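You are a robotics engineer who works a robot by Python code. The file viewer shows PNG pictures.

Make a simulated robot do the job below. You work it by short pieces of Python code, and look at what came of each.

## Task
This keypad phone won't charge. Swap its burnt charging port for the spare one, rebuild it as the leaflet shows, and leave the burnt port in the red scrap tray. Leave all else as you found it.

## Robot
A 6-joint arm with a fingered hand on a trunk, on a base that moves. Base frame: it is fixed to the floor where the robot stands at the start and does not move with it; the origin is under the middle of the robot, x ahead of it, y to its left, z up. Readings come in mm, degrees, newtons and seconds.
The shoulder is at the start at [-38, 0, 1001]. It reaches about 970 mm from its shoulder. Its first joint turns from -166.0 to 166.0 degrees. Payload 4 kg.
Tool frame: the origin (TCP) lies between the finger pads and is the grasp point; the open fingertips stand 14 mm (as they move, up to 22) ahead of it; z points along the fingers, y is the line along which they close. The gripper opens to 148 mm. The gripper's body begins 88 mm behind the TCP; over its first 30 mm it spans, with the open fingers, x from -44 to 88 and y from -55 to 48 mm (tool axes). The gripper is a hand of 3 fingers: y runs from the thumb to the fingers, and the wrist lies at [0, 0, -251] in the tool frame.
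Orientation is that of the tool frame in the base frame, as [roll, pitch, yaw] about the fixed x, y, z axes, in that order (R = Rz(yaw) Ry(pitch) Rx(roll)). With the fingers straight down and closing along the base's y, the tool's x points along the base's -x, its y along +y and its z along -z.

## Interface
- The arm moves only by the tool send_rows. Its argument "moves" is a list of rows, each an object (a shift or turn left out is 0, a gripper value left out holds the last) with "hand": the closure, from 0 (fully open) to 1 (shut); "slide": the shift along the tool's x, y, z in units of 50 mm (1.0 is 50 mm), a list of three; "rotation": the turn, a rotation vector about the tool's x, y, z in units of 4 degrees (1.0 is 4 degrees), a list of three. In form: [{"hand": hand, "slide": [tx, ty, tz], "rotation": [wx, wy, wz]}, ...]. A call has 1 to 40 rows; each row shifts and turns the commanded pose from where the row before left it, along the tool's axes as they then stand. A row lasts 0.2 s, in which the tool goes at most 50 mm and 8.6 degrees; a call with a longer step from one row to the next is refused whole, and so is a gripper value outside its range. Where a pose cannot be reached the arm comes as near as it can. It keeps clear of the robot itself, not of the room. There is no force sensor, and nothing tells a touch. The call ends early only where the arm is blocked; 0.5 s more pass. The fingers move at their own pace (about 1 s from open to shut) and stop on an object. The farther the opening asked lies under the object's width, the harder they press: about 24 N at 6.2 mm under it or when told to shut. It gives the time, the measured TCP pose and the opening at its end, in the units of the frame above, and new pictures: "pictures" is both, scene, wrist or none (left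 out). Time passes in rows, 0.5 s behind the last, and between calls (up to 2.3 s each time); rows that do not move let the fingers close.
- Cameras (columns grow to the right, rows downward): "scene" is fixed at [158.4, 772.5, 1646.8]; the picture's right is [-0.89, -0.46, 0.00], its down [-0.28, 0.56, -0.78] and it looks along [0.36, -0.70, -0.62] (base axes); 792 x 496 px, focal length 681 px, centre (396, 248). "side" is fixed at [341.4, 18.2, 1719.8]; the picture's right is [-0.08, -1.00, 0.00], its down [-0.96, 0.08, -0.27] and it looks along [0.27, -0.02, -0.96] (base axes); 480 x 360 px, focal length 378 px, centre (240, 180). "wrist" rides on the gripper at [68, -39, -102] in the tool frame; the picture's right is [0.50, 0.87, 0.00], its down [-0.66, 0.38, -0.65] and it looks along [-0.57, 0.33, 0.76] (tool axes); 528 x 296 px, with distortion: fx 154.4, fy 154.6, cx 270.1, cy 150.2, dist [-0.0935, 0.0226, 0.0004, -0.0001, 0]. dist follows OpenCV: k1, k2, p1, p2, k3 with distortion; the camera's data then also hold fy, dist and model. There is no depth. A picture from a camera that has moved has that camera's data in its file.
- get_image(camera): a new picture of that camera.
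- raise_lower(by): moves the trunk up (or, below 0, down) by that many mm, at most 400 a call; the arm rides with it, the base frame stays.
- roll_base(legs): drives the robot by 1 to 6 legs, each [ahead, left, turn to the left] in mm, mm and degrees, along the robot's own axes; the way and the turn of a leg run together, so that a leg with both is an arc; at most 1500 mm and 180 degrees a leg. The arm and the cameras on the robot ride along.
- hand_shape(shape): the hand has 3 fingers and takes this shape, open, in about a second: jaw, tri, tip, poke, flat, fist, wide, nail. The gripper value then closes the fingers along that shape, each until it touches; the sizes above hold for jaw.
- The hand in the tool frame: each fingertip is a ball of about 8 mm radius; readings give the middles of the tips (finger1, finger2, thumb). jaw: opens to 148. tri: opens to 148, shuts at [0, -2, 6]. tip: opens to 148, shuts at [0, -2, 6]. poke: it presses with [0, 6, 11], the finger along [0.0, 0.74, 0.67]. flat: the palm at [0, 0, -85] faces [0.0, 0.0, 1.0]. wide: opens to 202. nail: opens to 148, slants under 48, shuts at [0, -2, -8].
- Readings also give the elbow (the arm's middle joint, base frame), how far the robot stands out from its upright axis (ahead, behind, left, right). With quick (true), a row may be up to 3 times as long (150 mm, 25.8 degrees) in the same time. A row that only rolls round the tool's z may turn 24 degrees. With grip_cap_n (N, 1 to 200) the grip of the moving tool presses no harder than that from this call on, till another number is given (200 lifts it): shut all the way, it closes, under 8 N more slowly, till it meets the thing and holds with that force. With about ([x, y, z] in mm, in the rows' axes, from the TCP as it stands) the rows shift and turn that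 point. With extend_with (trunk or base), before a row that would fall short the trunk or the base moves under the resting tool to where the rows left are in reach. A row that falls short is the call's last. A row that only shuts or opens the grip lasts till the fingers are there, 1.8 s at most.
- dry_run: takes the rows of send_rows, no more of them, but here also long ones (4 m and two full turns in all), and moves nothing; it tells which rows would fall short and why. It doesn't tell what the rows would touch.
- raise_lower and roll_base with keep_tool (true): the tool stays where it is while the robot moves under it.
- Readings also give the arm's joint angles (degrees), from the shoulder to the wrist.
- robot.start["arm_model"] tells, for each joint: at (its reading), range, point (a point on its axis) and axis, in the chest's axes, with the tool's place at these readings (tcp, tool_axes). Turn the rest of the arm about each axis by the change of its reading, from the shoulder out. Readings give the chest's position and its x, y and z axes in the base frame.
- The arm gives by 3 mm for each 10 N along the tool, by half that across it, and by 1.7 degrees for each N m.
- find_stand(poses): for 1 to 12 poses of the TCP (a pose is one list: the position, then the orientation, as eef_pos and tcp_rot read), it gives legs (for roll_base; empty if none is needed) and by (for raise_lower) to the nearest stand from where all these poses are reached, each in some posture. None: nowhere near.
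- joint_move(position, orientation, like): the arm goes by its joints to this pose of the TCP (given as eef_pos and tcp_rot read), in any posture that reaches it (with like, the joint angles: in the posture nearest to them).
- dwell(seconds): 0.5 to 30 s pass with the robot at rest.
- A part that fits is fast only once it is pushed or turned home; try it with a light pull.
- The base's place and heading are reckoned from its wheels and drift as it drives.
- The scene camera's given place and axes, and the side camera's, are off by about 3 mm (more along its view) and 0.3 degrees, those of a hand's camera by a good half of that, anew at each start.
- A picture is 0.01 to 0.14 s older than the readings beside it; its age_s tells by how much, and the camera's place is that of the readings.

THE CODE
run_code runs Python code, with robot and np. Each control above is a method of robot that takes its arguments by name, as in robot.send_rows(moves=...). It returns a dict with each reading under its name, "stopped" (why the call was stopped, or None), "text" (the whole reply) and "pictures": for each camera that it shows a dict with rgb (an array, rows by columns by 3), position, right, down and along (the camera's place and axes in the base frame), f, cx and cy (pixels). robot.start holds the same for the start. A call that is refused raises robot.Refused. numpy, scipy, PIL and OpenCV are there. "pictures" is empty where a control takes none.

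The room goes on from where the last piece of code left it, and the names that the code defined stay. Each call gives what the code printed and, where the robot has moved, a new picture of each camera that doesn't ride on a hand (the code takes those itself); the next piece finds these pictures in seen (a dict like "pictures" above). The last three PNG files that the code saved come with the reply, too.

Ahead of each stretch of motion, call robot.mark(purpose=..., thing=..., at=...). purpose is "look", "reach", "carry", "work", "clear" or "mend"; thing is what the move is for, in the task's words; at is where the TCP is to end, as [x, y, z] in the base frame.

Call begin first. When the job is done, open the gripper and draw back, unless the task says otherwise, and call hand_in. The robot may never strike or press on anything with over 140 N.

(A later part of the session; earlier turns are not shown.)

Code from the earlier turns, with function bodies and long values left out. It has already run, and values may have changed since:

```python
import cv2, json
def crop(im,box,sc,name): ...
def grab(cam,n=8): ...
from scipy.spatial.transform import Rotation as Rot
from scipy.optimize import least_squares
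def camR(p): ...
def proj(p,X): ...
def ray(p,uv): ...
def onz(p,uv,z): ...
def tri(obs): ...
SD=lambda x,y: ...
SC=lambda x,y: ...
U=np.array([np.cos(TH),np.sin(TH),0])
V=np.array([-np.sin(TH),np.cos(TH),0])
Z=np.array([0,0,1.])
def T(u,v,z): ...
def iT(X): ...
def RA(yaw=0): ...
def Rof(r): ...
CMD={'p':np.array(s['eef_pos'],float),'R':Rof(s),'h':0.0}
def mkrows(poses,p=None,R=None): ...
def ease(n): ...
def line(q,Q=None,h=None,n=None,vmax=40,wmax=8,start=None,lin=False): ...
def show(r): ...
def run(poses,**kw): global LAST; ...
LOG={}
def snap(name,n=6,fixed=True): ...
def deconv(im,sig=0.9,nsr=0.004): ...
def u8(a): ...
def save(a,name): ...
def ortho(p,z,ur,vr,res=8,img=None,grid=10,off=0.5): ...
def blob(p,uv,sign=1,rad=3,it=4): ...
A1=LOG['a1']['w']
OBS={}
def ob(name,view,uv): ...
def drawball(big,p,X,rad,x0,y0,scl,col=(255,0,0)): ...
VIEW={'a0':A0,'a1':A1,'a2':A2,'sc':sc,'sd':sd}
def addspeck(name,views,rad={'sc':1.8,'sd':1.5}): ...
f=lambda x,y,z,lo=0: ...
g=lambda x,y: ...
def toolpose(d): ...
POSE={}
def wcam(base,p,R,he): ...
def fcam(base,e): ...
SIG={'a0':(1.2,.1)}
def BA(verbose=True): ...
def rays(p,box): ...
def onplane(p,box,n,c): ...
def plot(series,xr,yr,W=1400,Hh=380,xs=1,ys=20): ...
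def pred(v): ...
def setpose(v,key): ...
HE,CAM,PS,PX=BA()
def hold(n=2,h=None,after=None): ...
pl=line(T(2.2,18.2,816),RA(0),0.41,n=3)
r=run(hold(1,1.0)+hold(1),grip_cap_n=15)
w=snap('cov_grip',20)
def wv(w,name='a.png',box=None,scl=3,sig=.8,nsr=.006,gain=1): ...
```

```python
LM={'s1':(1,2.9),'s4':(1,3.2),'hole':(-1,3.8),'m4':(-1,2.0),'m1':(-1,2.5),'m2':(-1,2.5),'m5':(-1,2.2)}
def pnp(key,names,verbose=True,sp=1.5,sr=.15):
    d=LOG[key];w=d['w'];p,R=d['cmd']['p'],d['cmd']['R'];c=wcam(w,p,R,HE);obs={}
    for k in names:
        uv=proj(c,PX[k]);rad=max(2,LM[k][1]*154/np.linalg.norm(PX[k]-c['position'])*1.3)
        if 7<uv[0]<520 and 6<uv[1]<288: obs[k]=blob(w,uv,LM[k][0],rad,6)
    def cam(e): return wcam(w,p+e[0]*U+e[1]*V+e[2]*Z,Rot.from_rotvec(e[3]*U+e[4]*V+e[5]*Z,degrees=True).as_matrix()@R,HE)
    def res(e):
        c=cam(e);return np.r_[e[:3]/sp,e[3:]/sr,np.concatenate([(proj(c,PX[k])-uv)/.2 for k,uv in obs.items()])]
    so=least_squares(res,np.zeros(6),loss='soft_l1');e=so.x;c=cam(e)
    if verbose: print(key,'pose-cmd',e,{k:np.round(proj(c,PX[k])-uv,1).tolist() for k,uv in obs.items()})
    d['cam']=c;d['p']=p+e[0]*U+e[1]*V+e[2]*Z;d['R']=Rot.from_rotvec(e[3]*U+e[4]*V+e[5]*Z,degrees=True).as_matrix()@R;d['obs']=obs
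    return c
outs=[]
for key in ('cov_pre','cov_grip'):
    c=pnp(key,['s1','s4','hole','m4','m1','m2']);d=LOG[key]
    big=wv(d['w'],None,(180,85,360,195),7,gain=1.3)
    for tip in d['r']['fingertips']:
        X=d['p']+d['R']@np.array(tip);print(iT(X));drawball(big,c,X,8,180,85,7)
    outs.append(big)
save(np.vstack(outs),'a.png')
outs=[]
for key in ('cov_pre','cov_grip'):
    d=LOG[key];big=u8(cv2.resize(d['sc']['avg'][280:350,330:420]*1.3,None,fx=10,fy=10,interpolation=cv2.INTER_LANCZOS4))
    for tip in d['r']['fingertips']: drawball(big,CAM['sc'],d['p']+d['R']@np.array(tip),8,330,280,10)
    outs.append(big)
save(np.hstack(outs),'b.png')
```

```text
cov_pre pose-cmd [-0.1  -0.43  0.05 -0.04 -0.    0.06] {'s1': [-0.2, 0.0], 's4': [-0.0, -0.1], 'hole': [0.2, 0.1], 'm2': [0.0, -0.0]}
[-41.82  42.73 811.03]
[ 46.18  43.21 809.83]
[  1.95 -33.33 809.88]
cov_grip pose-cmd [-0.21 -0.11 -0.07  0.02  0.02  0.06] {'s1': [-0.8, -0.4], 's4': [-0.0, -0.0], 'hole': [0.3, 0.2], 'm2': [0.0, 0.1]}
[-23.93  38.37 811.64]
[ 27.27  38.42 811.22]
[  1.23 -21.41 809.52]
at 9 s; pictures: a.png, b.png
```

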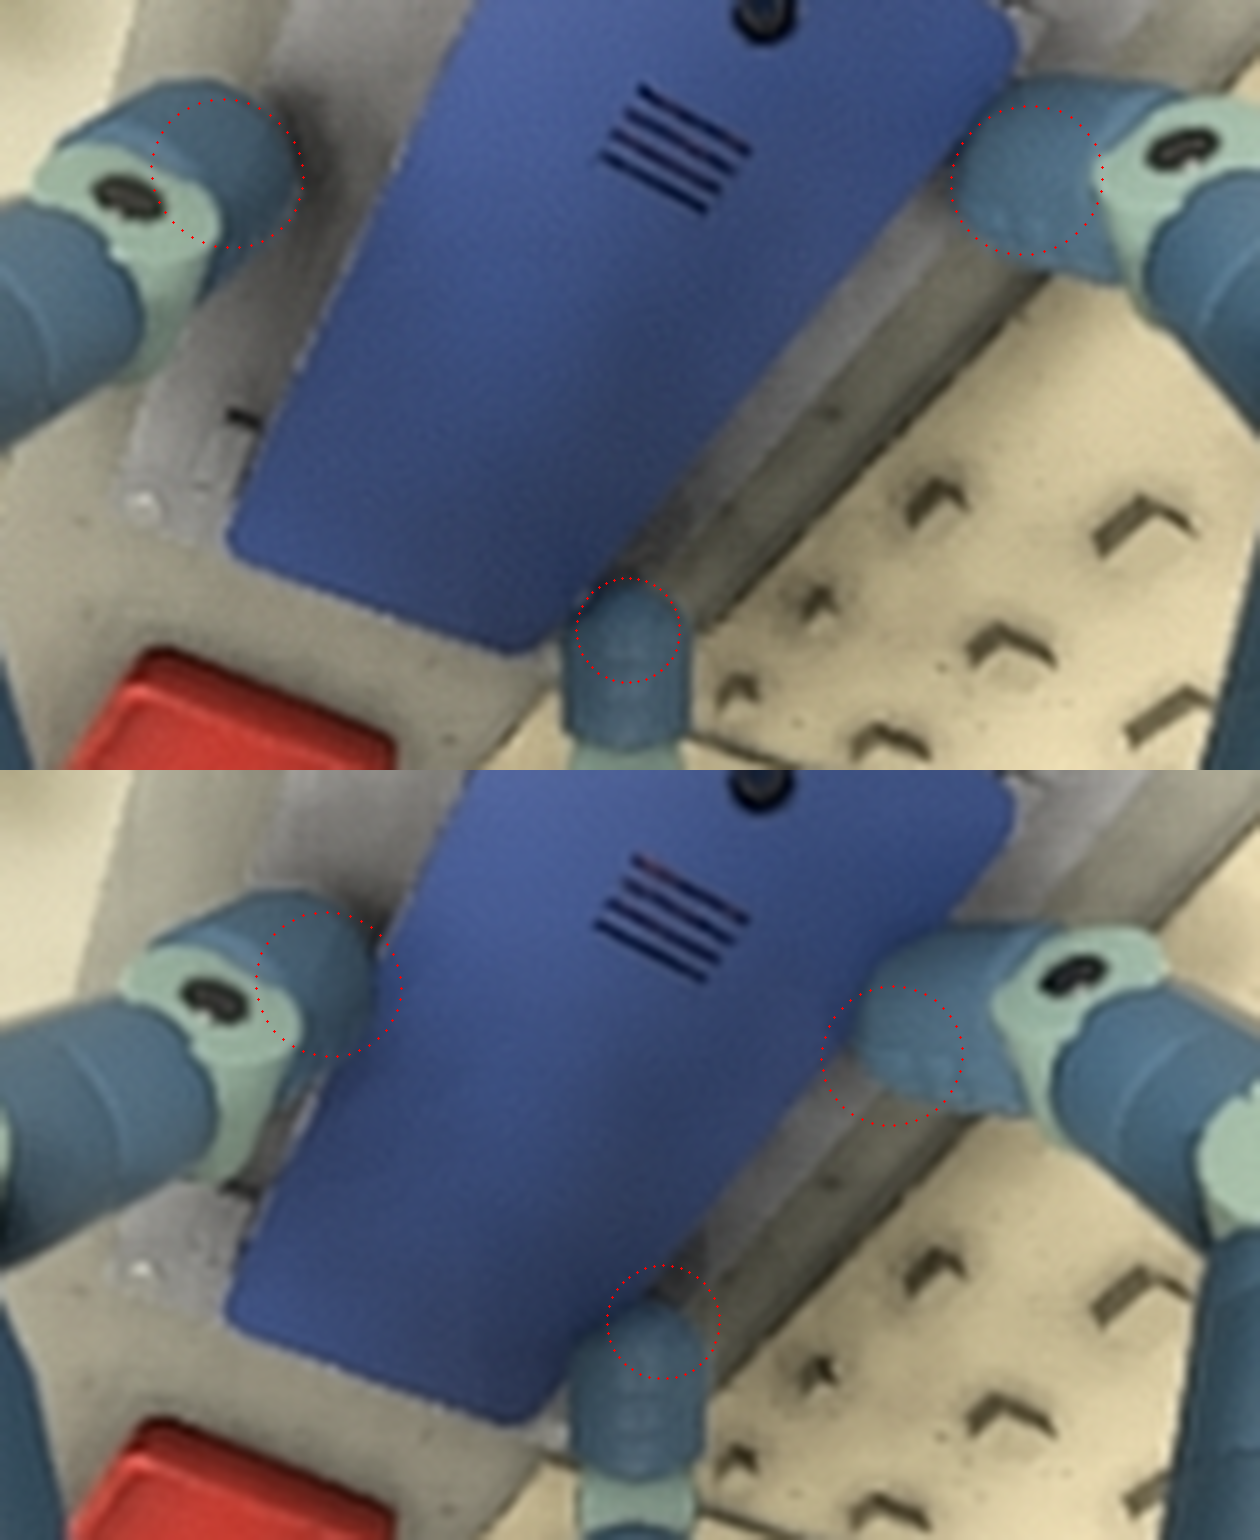

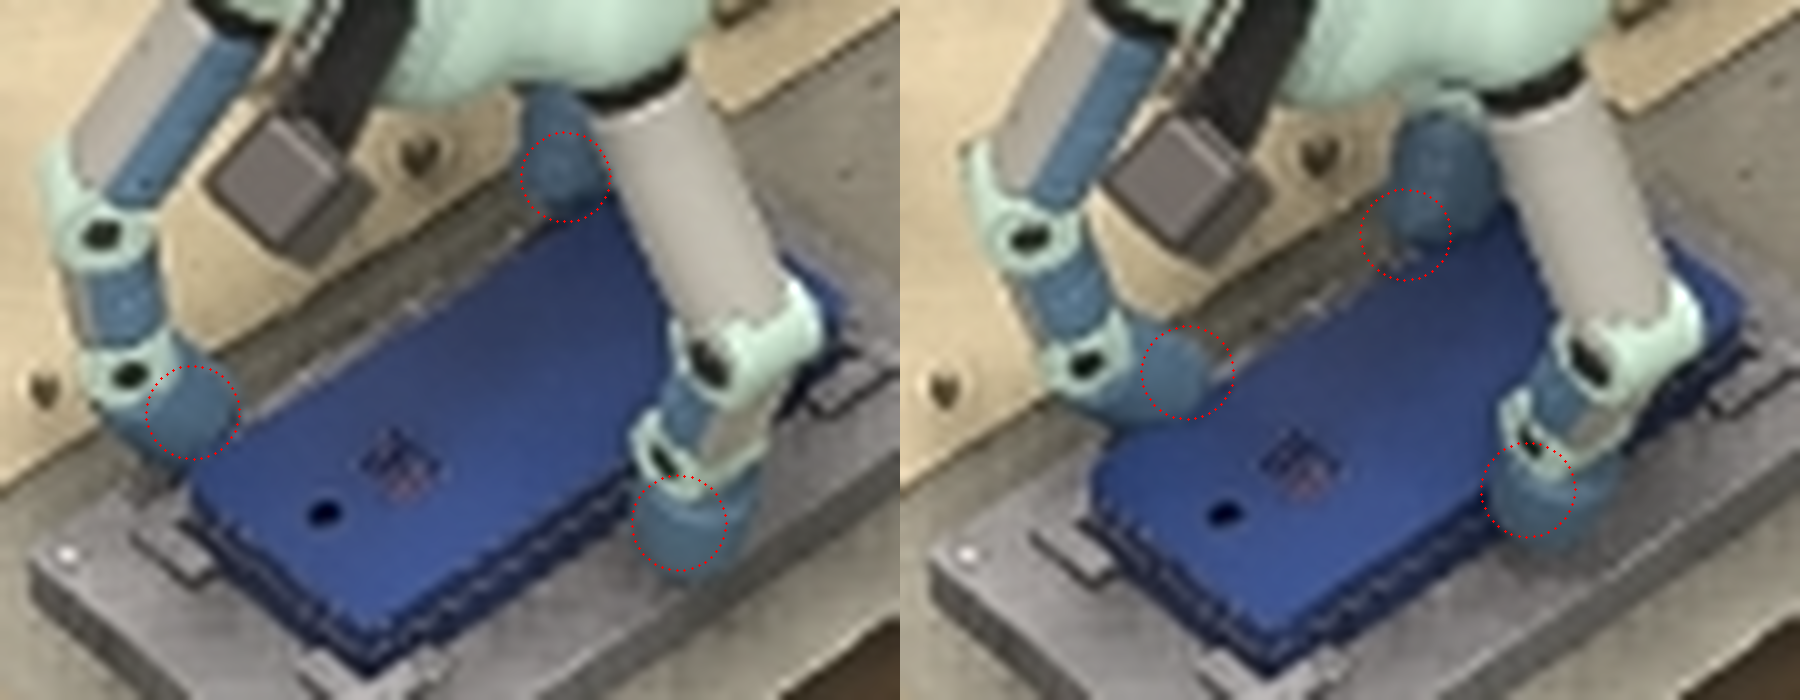

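```python
w=snap('cov_grip2',16);print(w['age_s'],LOG['cov_grip']['w']['age_s'])
c=pnp('cov_grip2',['s4','hole','m4','m2']);d=LOG['cov_grip2']
big=wv(d['w'],None,(180,85,360,195),7,gain=1.3)
for tip in d['r']['fingertips']:
    X=d['p']+d['R']@np.array(tip);drawball(big,c,X,8,180,85,7)
df=cv2.resize((w['avg']-LOG['cov_grip']['w']['avg'])[85:195,180:360]*4+128,None,fx=7,fy=7)
save(np.vstack([big,df]),'a.png')
```

```text
0.112 0.112
cov_grip2 pose-cmd [-0.24 -0.03  0.31 -0.06 -0.02  0.05] {'s4': [-0.1, 0.0], 'hole': [0.1, 0.0], 'm2': [-0.0, -0.0]}
at 9 s; pictures: a.png
```

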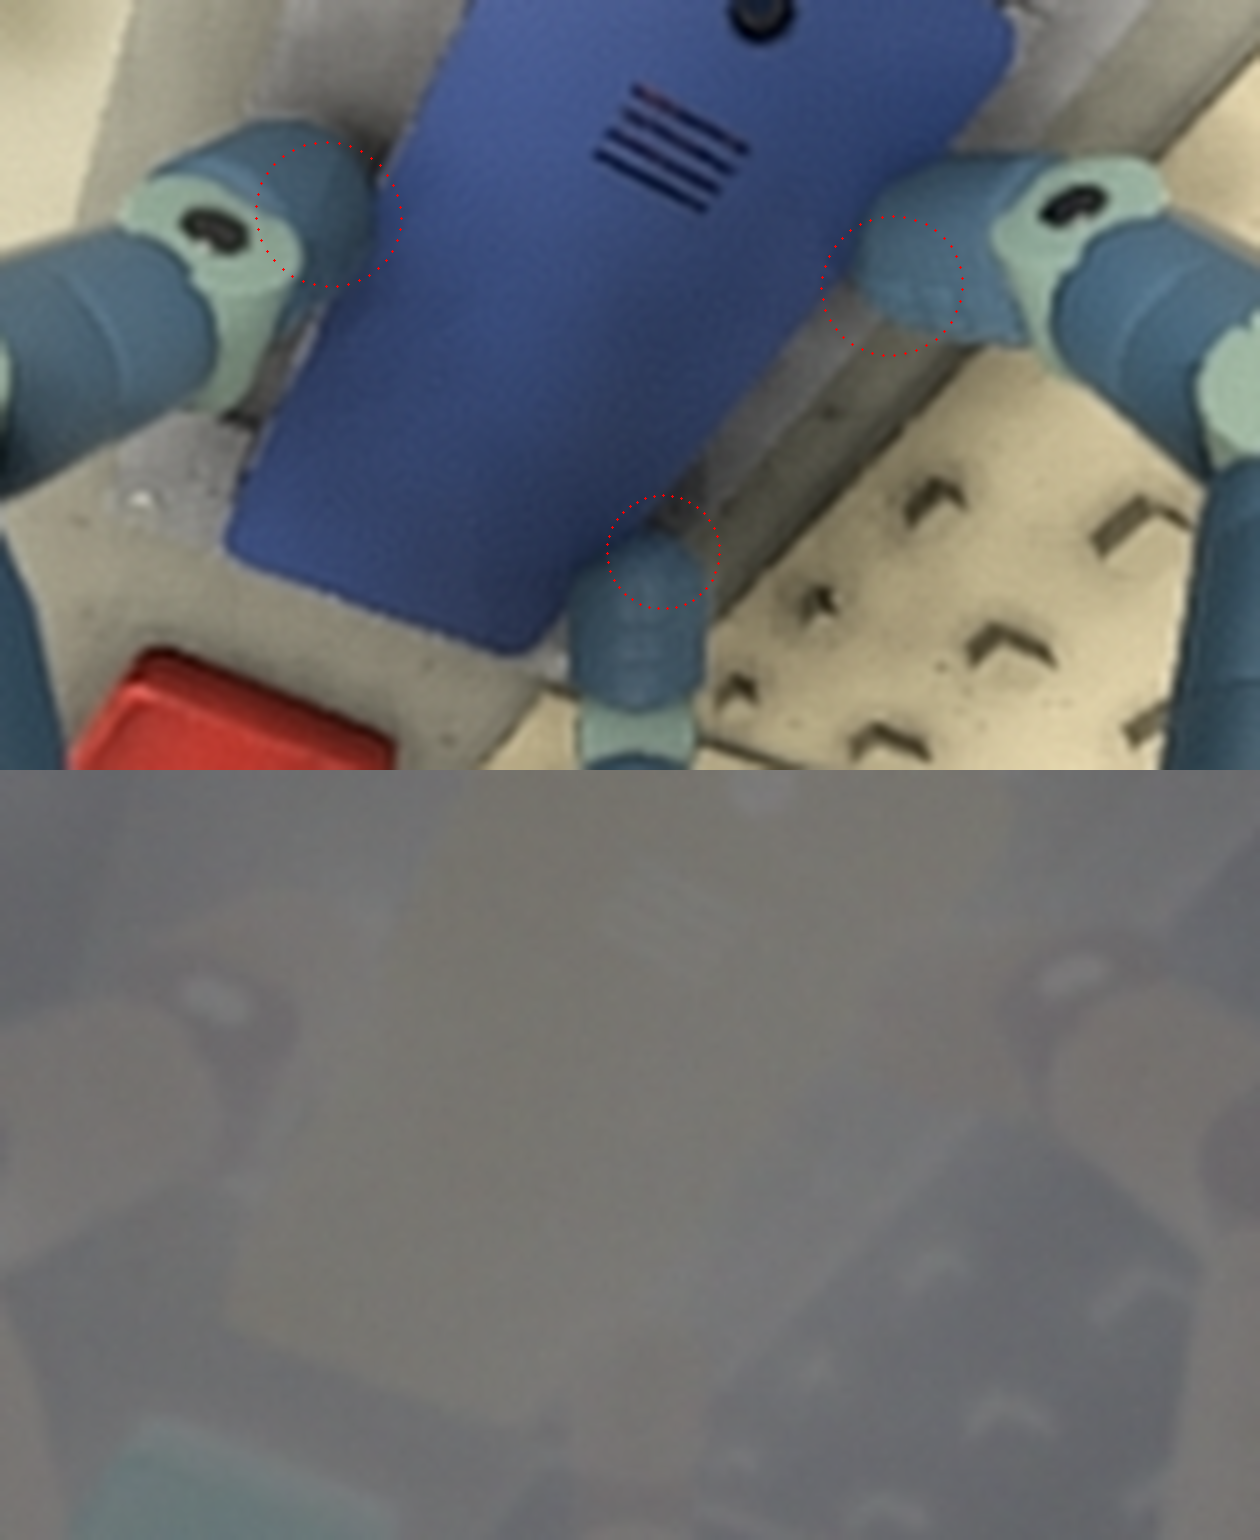

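```python
robot.mark(purpose='work',thing='back cover of the phone',at=[float(x) for x in T(2.2,18.2,824)])
pl=line(T(2.2,18.2,824),n=5,lin=True); r=run(pl+hold(1,after=pl))
w=snap('cov_up',12)
c=pnp('cov_up',['s4','s1','m4','m2']);d=LOG['cov_up']
big=wv(d['w'],None,(180,30,380,195),7,gain=1.3)
for tip in d['r']['fingertips']:
    X=d['p']+d['R']@np.array(tip);drawball(big,c,X,8,180,30,7)
save(big,'a.png');crop(d['sc']['rgb'],(328,270,436,370),10,'b.png')
print(blob(w,LOG['cov_grip2']['obs']['hole'],-1,6)-LOG['cov_grip2']['obs']['hole'])
```

```text
t 11.1 T [  1.32  19.35 824.9 ] err [-0.88  1.15  0.9 ] rot err [-0.   0.1 -0. ] w 47.1 tips [[18.5, 17.3, 3.6], [-20.6, 17.0, 3.6], [-0.5, -33.2, 5.9]] stop None
cov_up pose-cmd [ 0.09  0.52 -0.17  0.17  0.07  0.05] {'s4': [-0.0, 0.0], 's1': [-0.6, -0.4], 'm4': [0.3, 0.4], 'm2': [0.0, -0.0]}
[-3.51 -4.98]
at 11 s; pictures: scene, side, a.png, b.png
```

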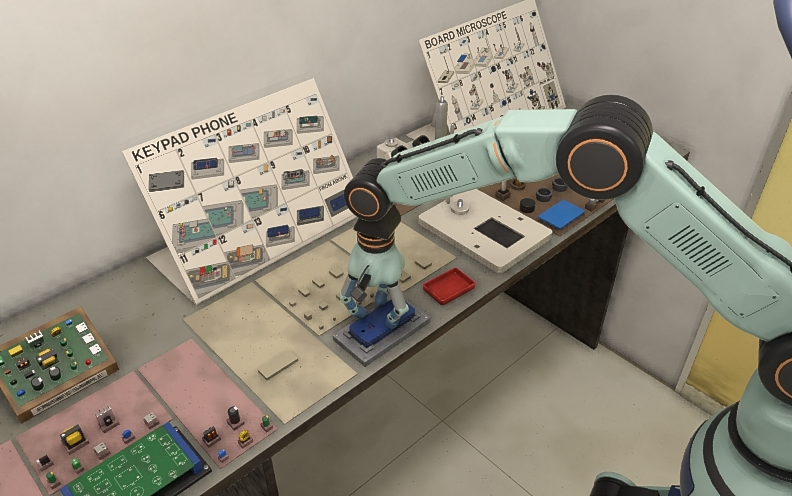

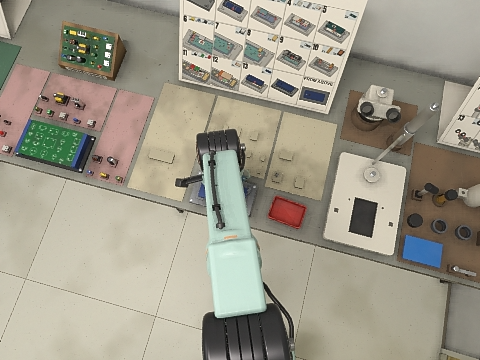

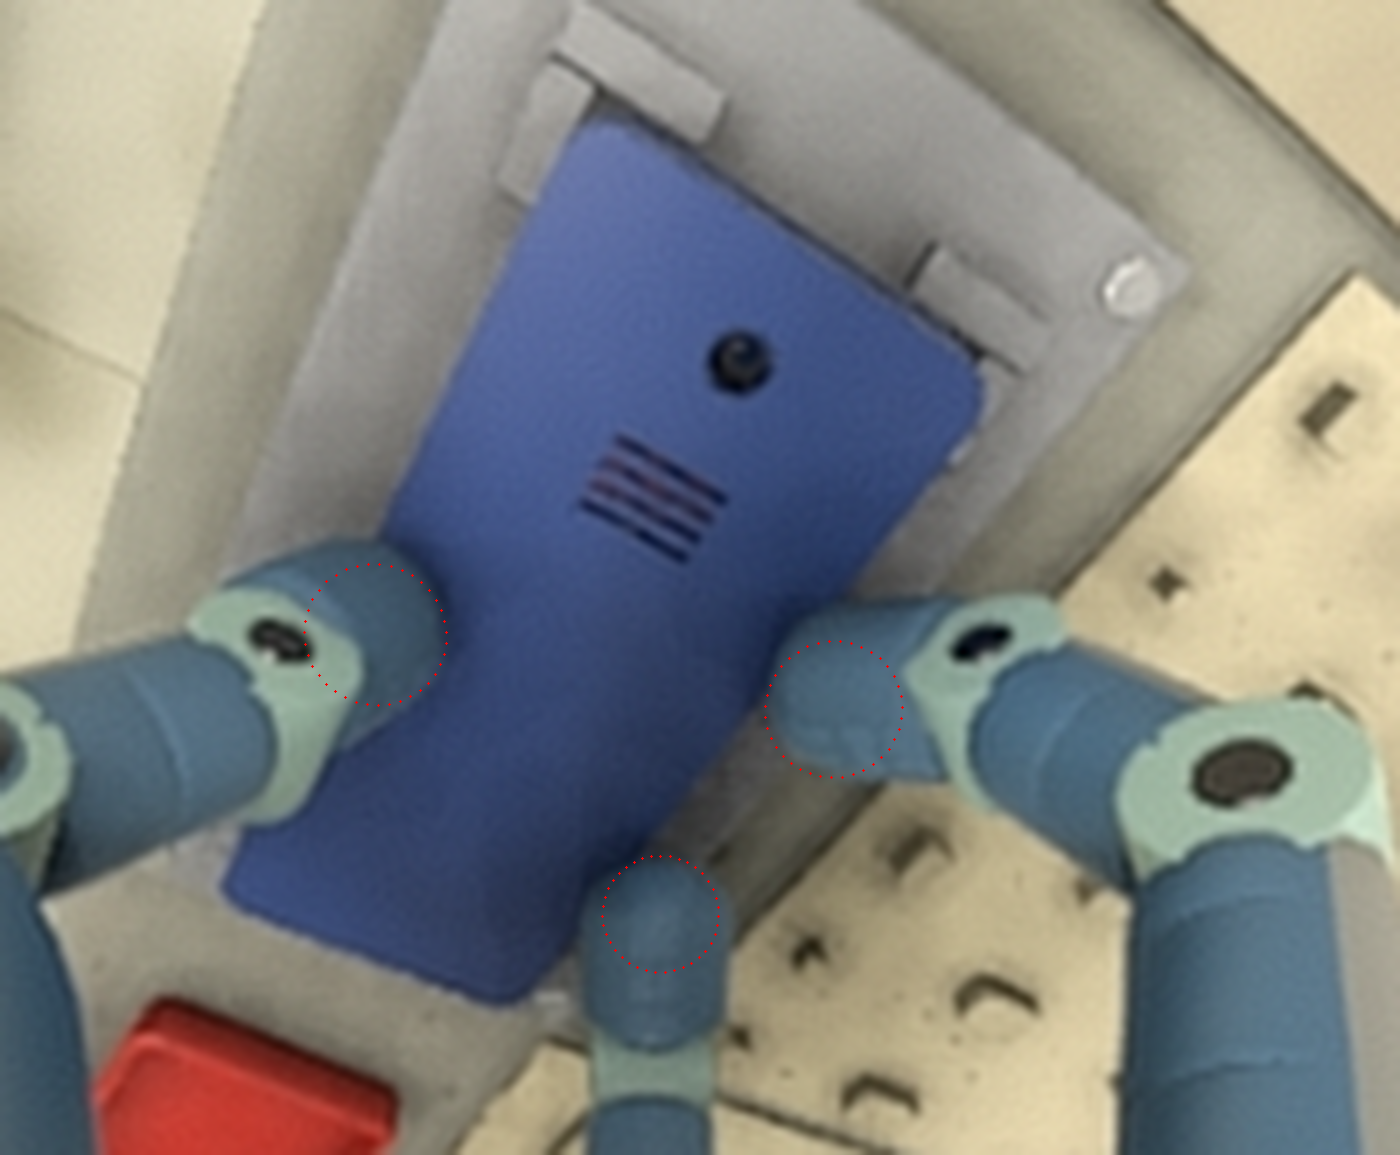

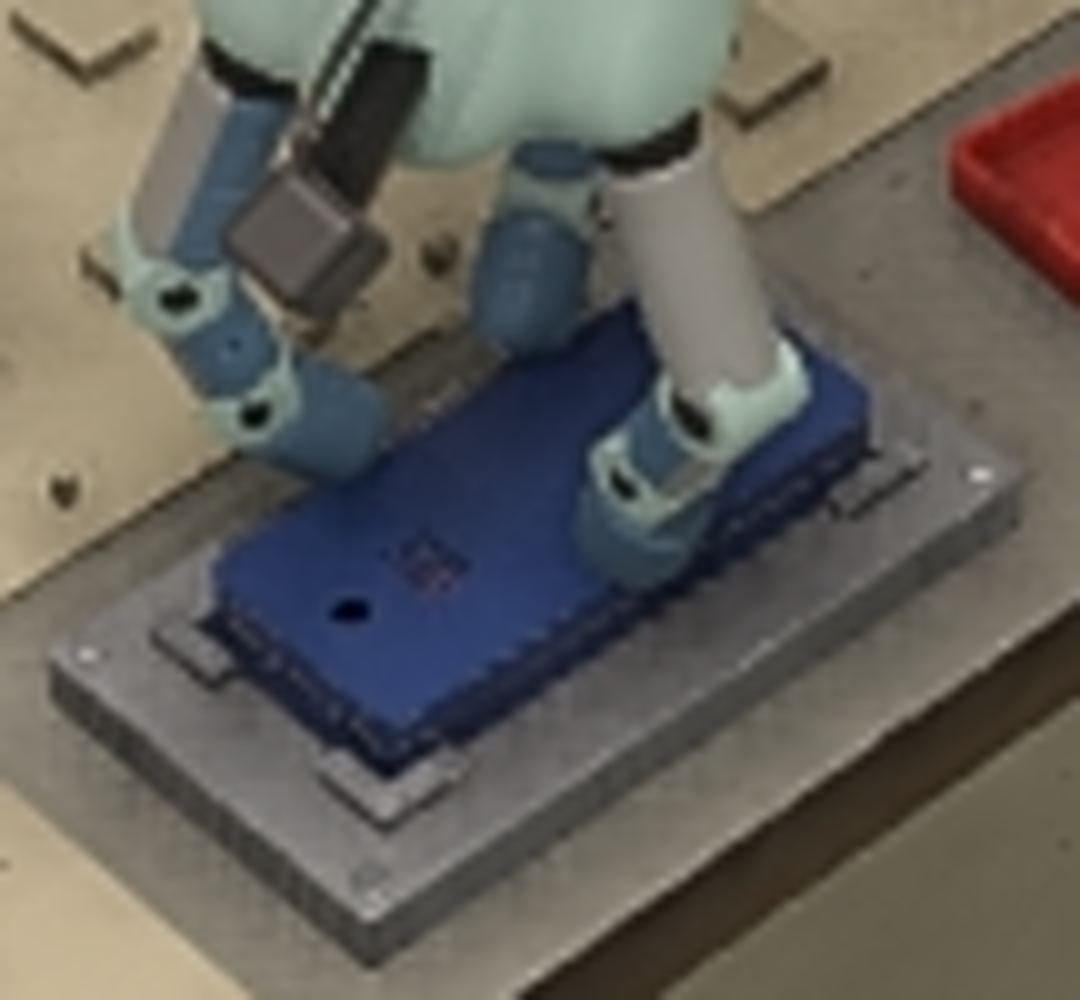

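```python
robot.mark(purpose='mend',thing='back cover of the phone',at=[float(x) for x in T(29.5,7.2,829)])
pl=[(T(2.2,18.2,827),RA(0),0.6),(T(3,17.8,830),RA(-1),0.5)]
pl+=line(T(29.5,7.2,829),RA(-30),0.48,start=pl[-1],n=6)
r=run(pl+hold(2,after=pl))
w=snap('c2',20)
c=pnp('c2',['s4','s1','m4','m2','m1']);d=LOG['c2']
wv(w,'a.png')
save(ortho(c,812.8,(-70,70),(-30,45),9,deconv(w['avg'],.8)*1.3),'b.png')
crop(d['sc']['rgb'],(328,270,436,370),10,'c.png')
```

```text
t 13.3 T [ 28.96   7.5  831.2 ] err [-0.54  0.3   2.2 ] rot err [0.14 0.04 0.3 ] w 75.9 tips [[39.4, 23.3, 6.6], [-39.1, 23.3, 5.7], [0.2, -46.3, 5.7]] stop None
Traceback (most recent call last):
  File "code20", line 7, in <module>
    c=pnp('c2',['s4','s1','m4','m2','m1']);d=LOG['c2']
  File "code17", line 11, in pnp
    so=least_squares(res,np.zeros(6),loss='soft_l1');e=so.x;c=cam(e)
  File "code17", line 10, in res
    c=cam(e);return np.r_[e[:3]/sp,e[3:]/sr,np.concatenate([(proj(c,PX[k])-uv)/.2 for k,uv in obs.items()])]
                                            ~~~~~~~~~~~~~~^^^^^^^^^^^^^^^^^^^^^^^^^^^^^^^^^^^^^^^^^^^^^^^^^
ValueError: need at least one array to concatenate
at 13 s; pictures: scene, side
```

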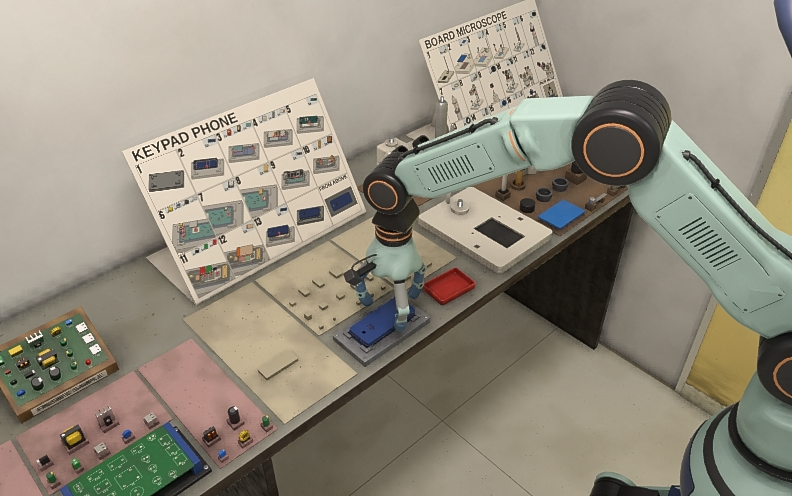

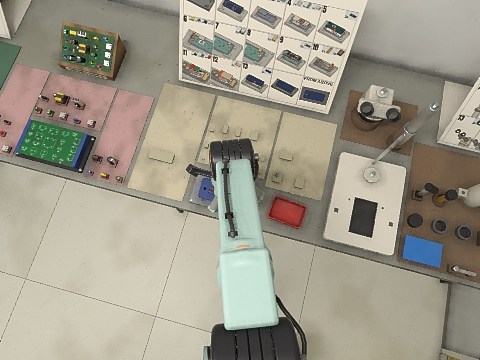

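```python
d=LOG['c2'];c=wcam(w,CMD['p'],CMD['R'],HE);d['cam']=c
wv(w,'a.png')
save(ortho(c,812.8,(-70,70),(-30,45),9,deconv(w['avg'],.8)*1.3),'b.png')
crop(d['sc']['rgb'],(328,270,436,370),10,'c.png')
print([ (k,proj(c,PX[k])) for k in ('s1','s2','s3','s4')])
p1,R1,p2,R2=toolpose(d);print(iT(p1)-iT(CMD['p']),iT(p2)-iT(CMD['p']),Rot.from_matrix(R2@CMD['R'].T).as_rotvec(degrees=True))
```

```text
[('s1', array([326.45, -12.84])), ('s2', array([300.64, 154.08])), ('s3', array([238.29, 153.32])), ('s4', array([212.82, -13.19]))]
[-0.54  0.3   2.2 ] [-0.01 -0.82  0.07] [ 0.04 -0.16  0.19]
at 13 s; pictures: a.png, b.png, c.png
```

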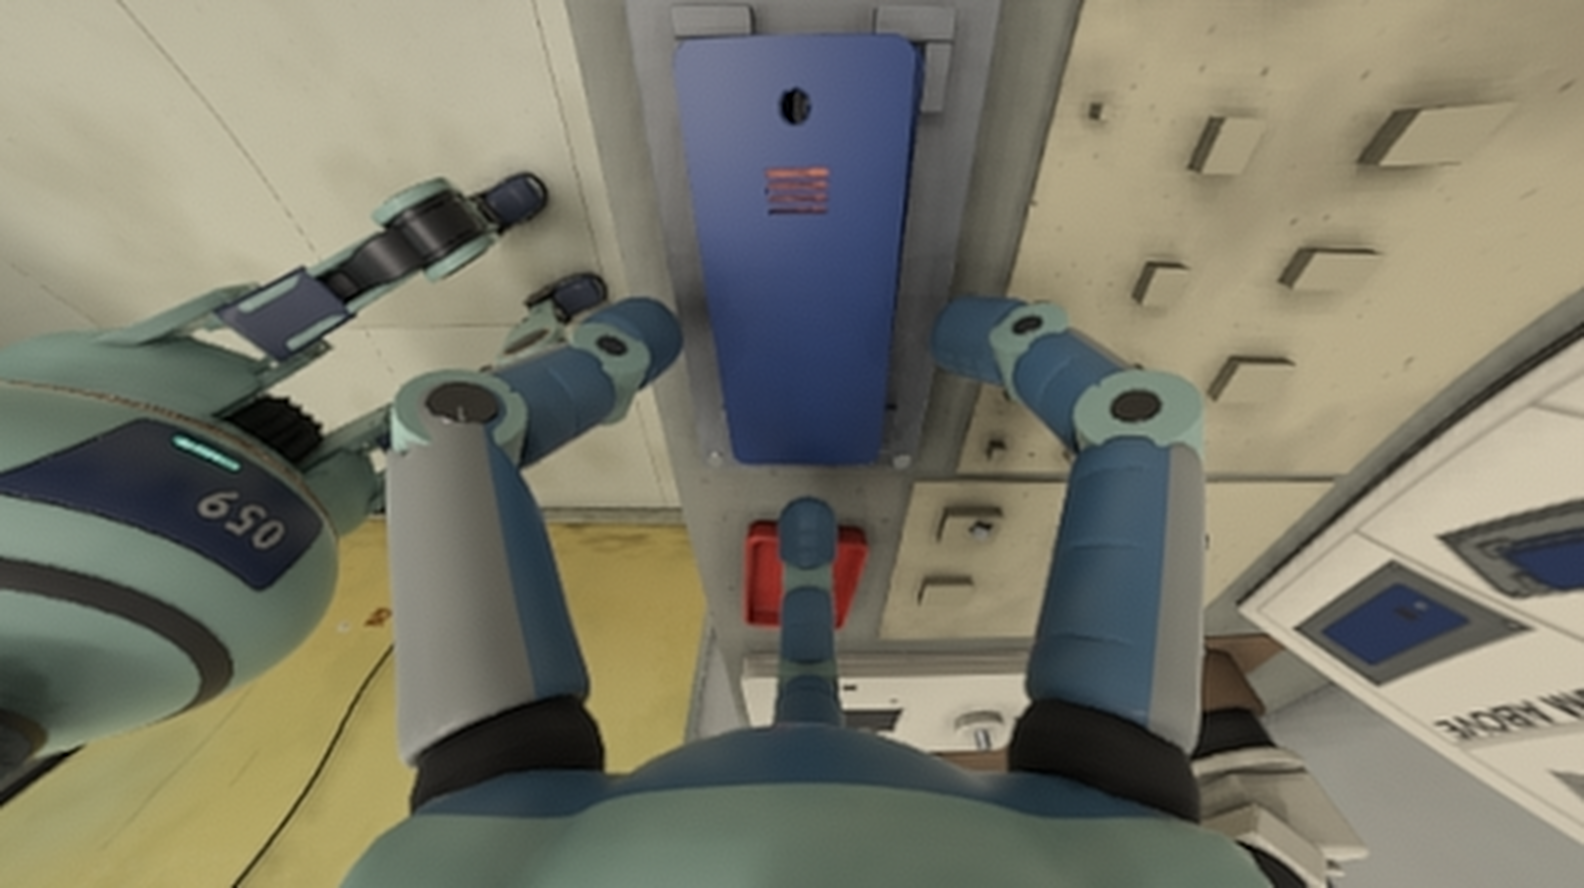

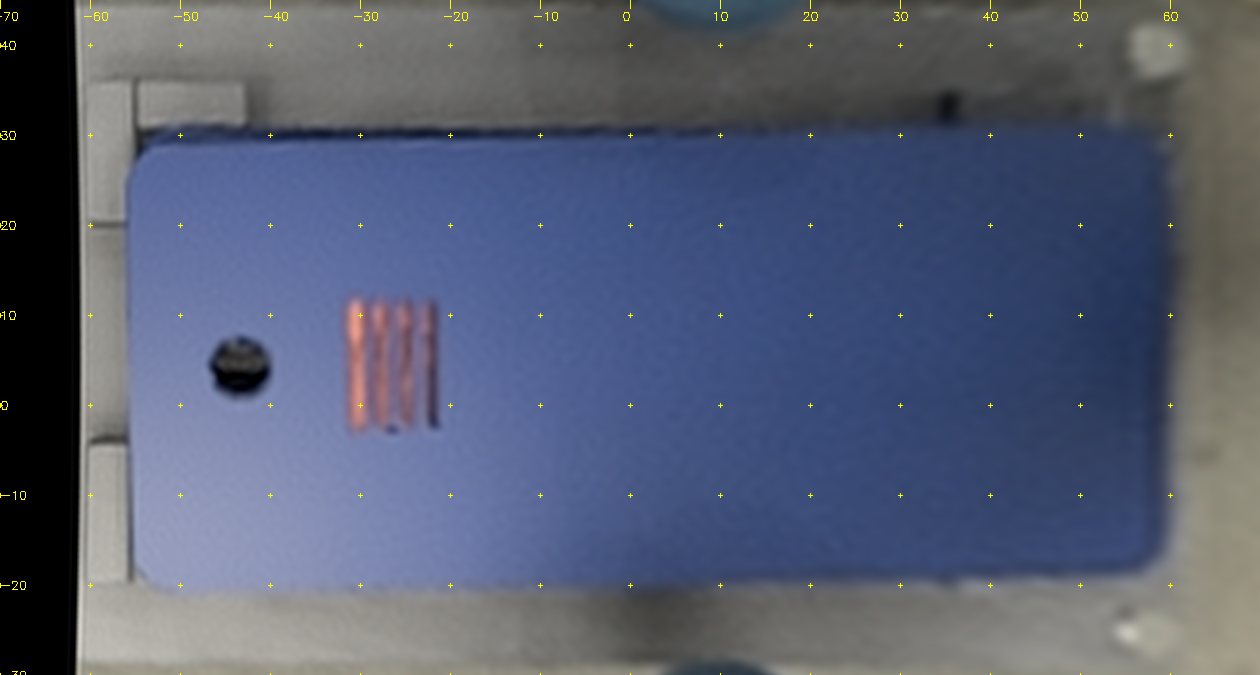

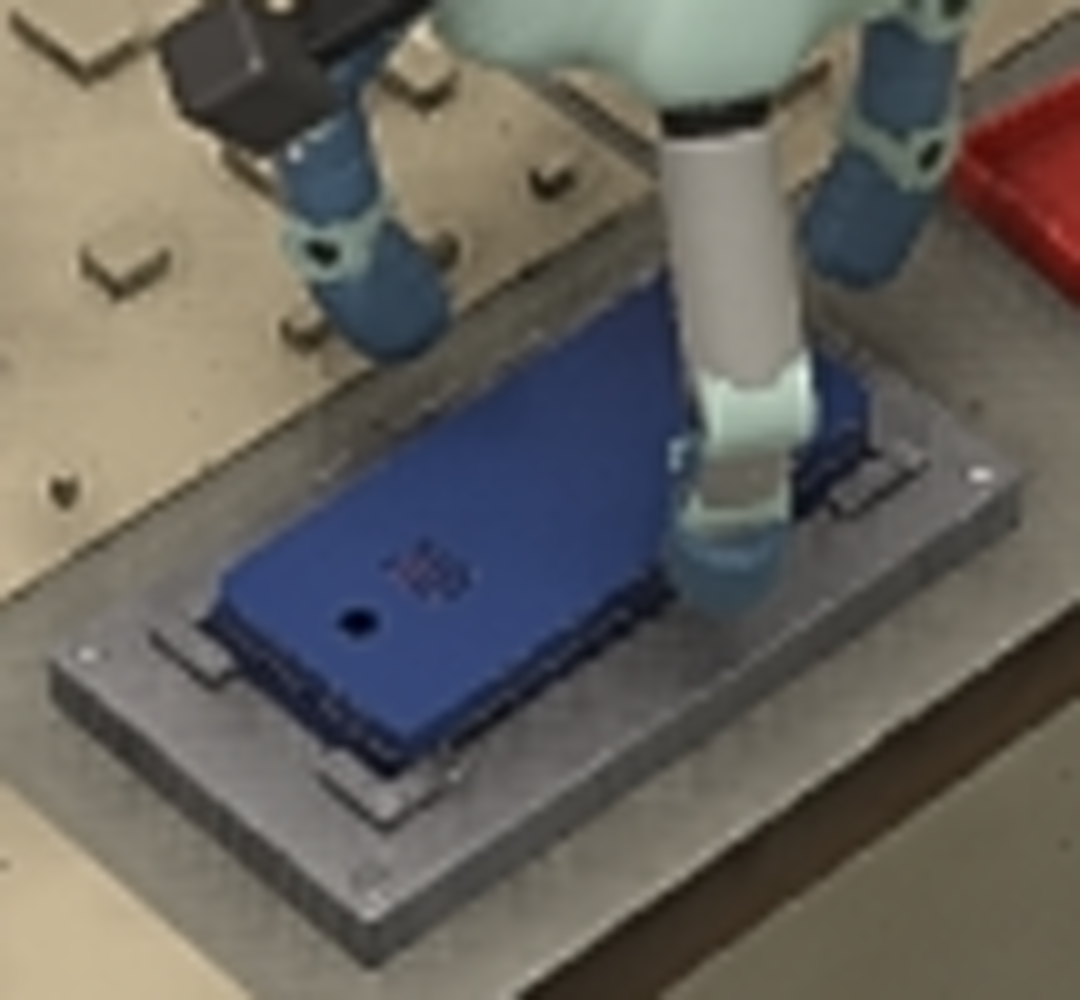

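```python
X,e=tri([(c,blob(w,(795/3,105/3),-1,7.5)),(CAM['sc'],blob(d['sc'],(328+35.8,270+62.2),-1,2.5))]);print(iT(X),e,iT(PX['hole']))
for k in ('s2','s3'): print(k,blob(w,proj(c,PX[k]),1,3)-proj(c,PX[k]))
a=ortho(c,789.5,(-60,210),(60,215),5,deconv(w['avg'],.8))
c4=LOG['cov_grip2']['cam']
b=ortho(c4,789.5,(-60,210),(60,215),5,deconv(LOG['cov_grip2']['w']['avg'],.8))
save(np.vstack([a,b]),'a.png')
a=ortho(CAM['a1'],789.5,(-60,210),(60,215),5,deconv(A1['avg'],.8,.01))
b=ortho(CAM['sc'],789.5,(-60,210),(60,215),5)
save(np.vstack([a,b]),'b.png')
a=ortho(CAM['sc'],789.5,(-260,-60),(-50,150),4);b=ortho(CAM['a1'],789.5,(-260,-60),(-50,150),4,deconv(A1['avg'],.8,.01))
save(np.hstack([a,b]),'c.png')
```

```text
[-43.05   3.54 814.16] [array([-0.42,  0.69]), array([-0.27,  0.04])] [-42.36   7.84 812.61]
s2 [ 0.18 -0.03]
s3 [-0.12 -0.06]
at 13 s; pictures: a.png, b.png, c.png
```

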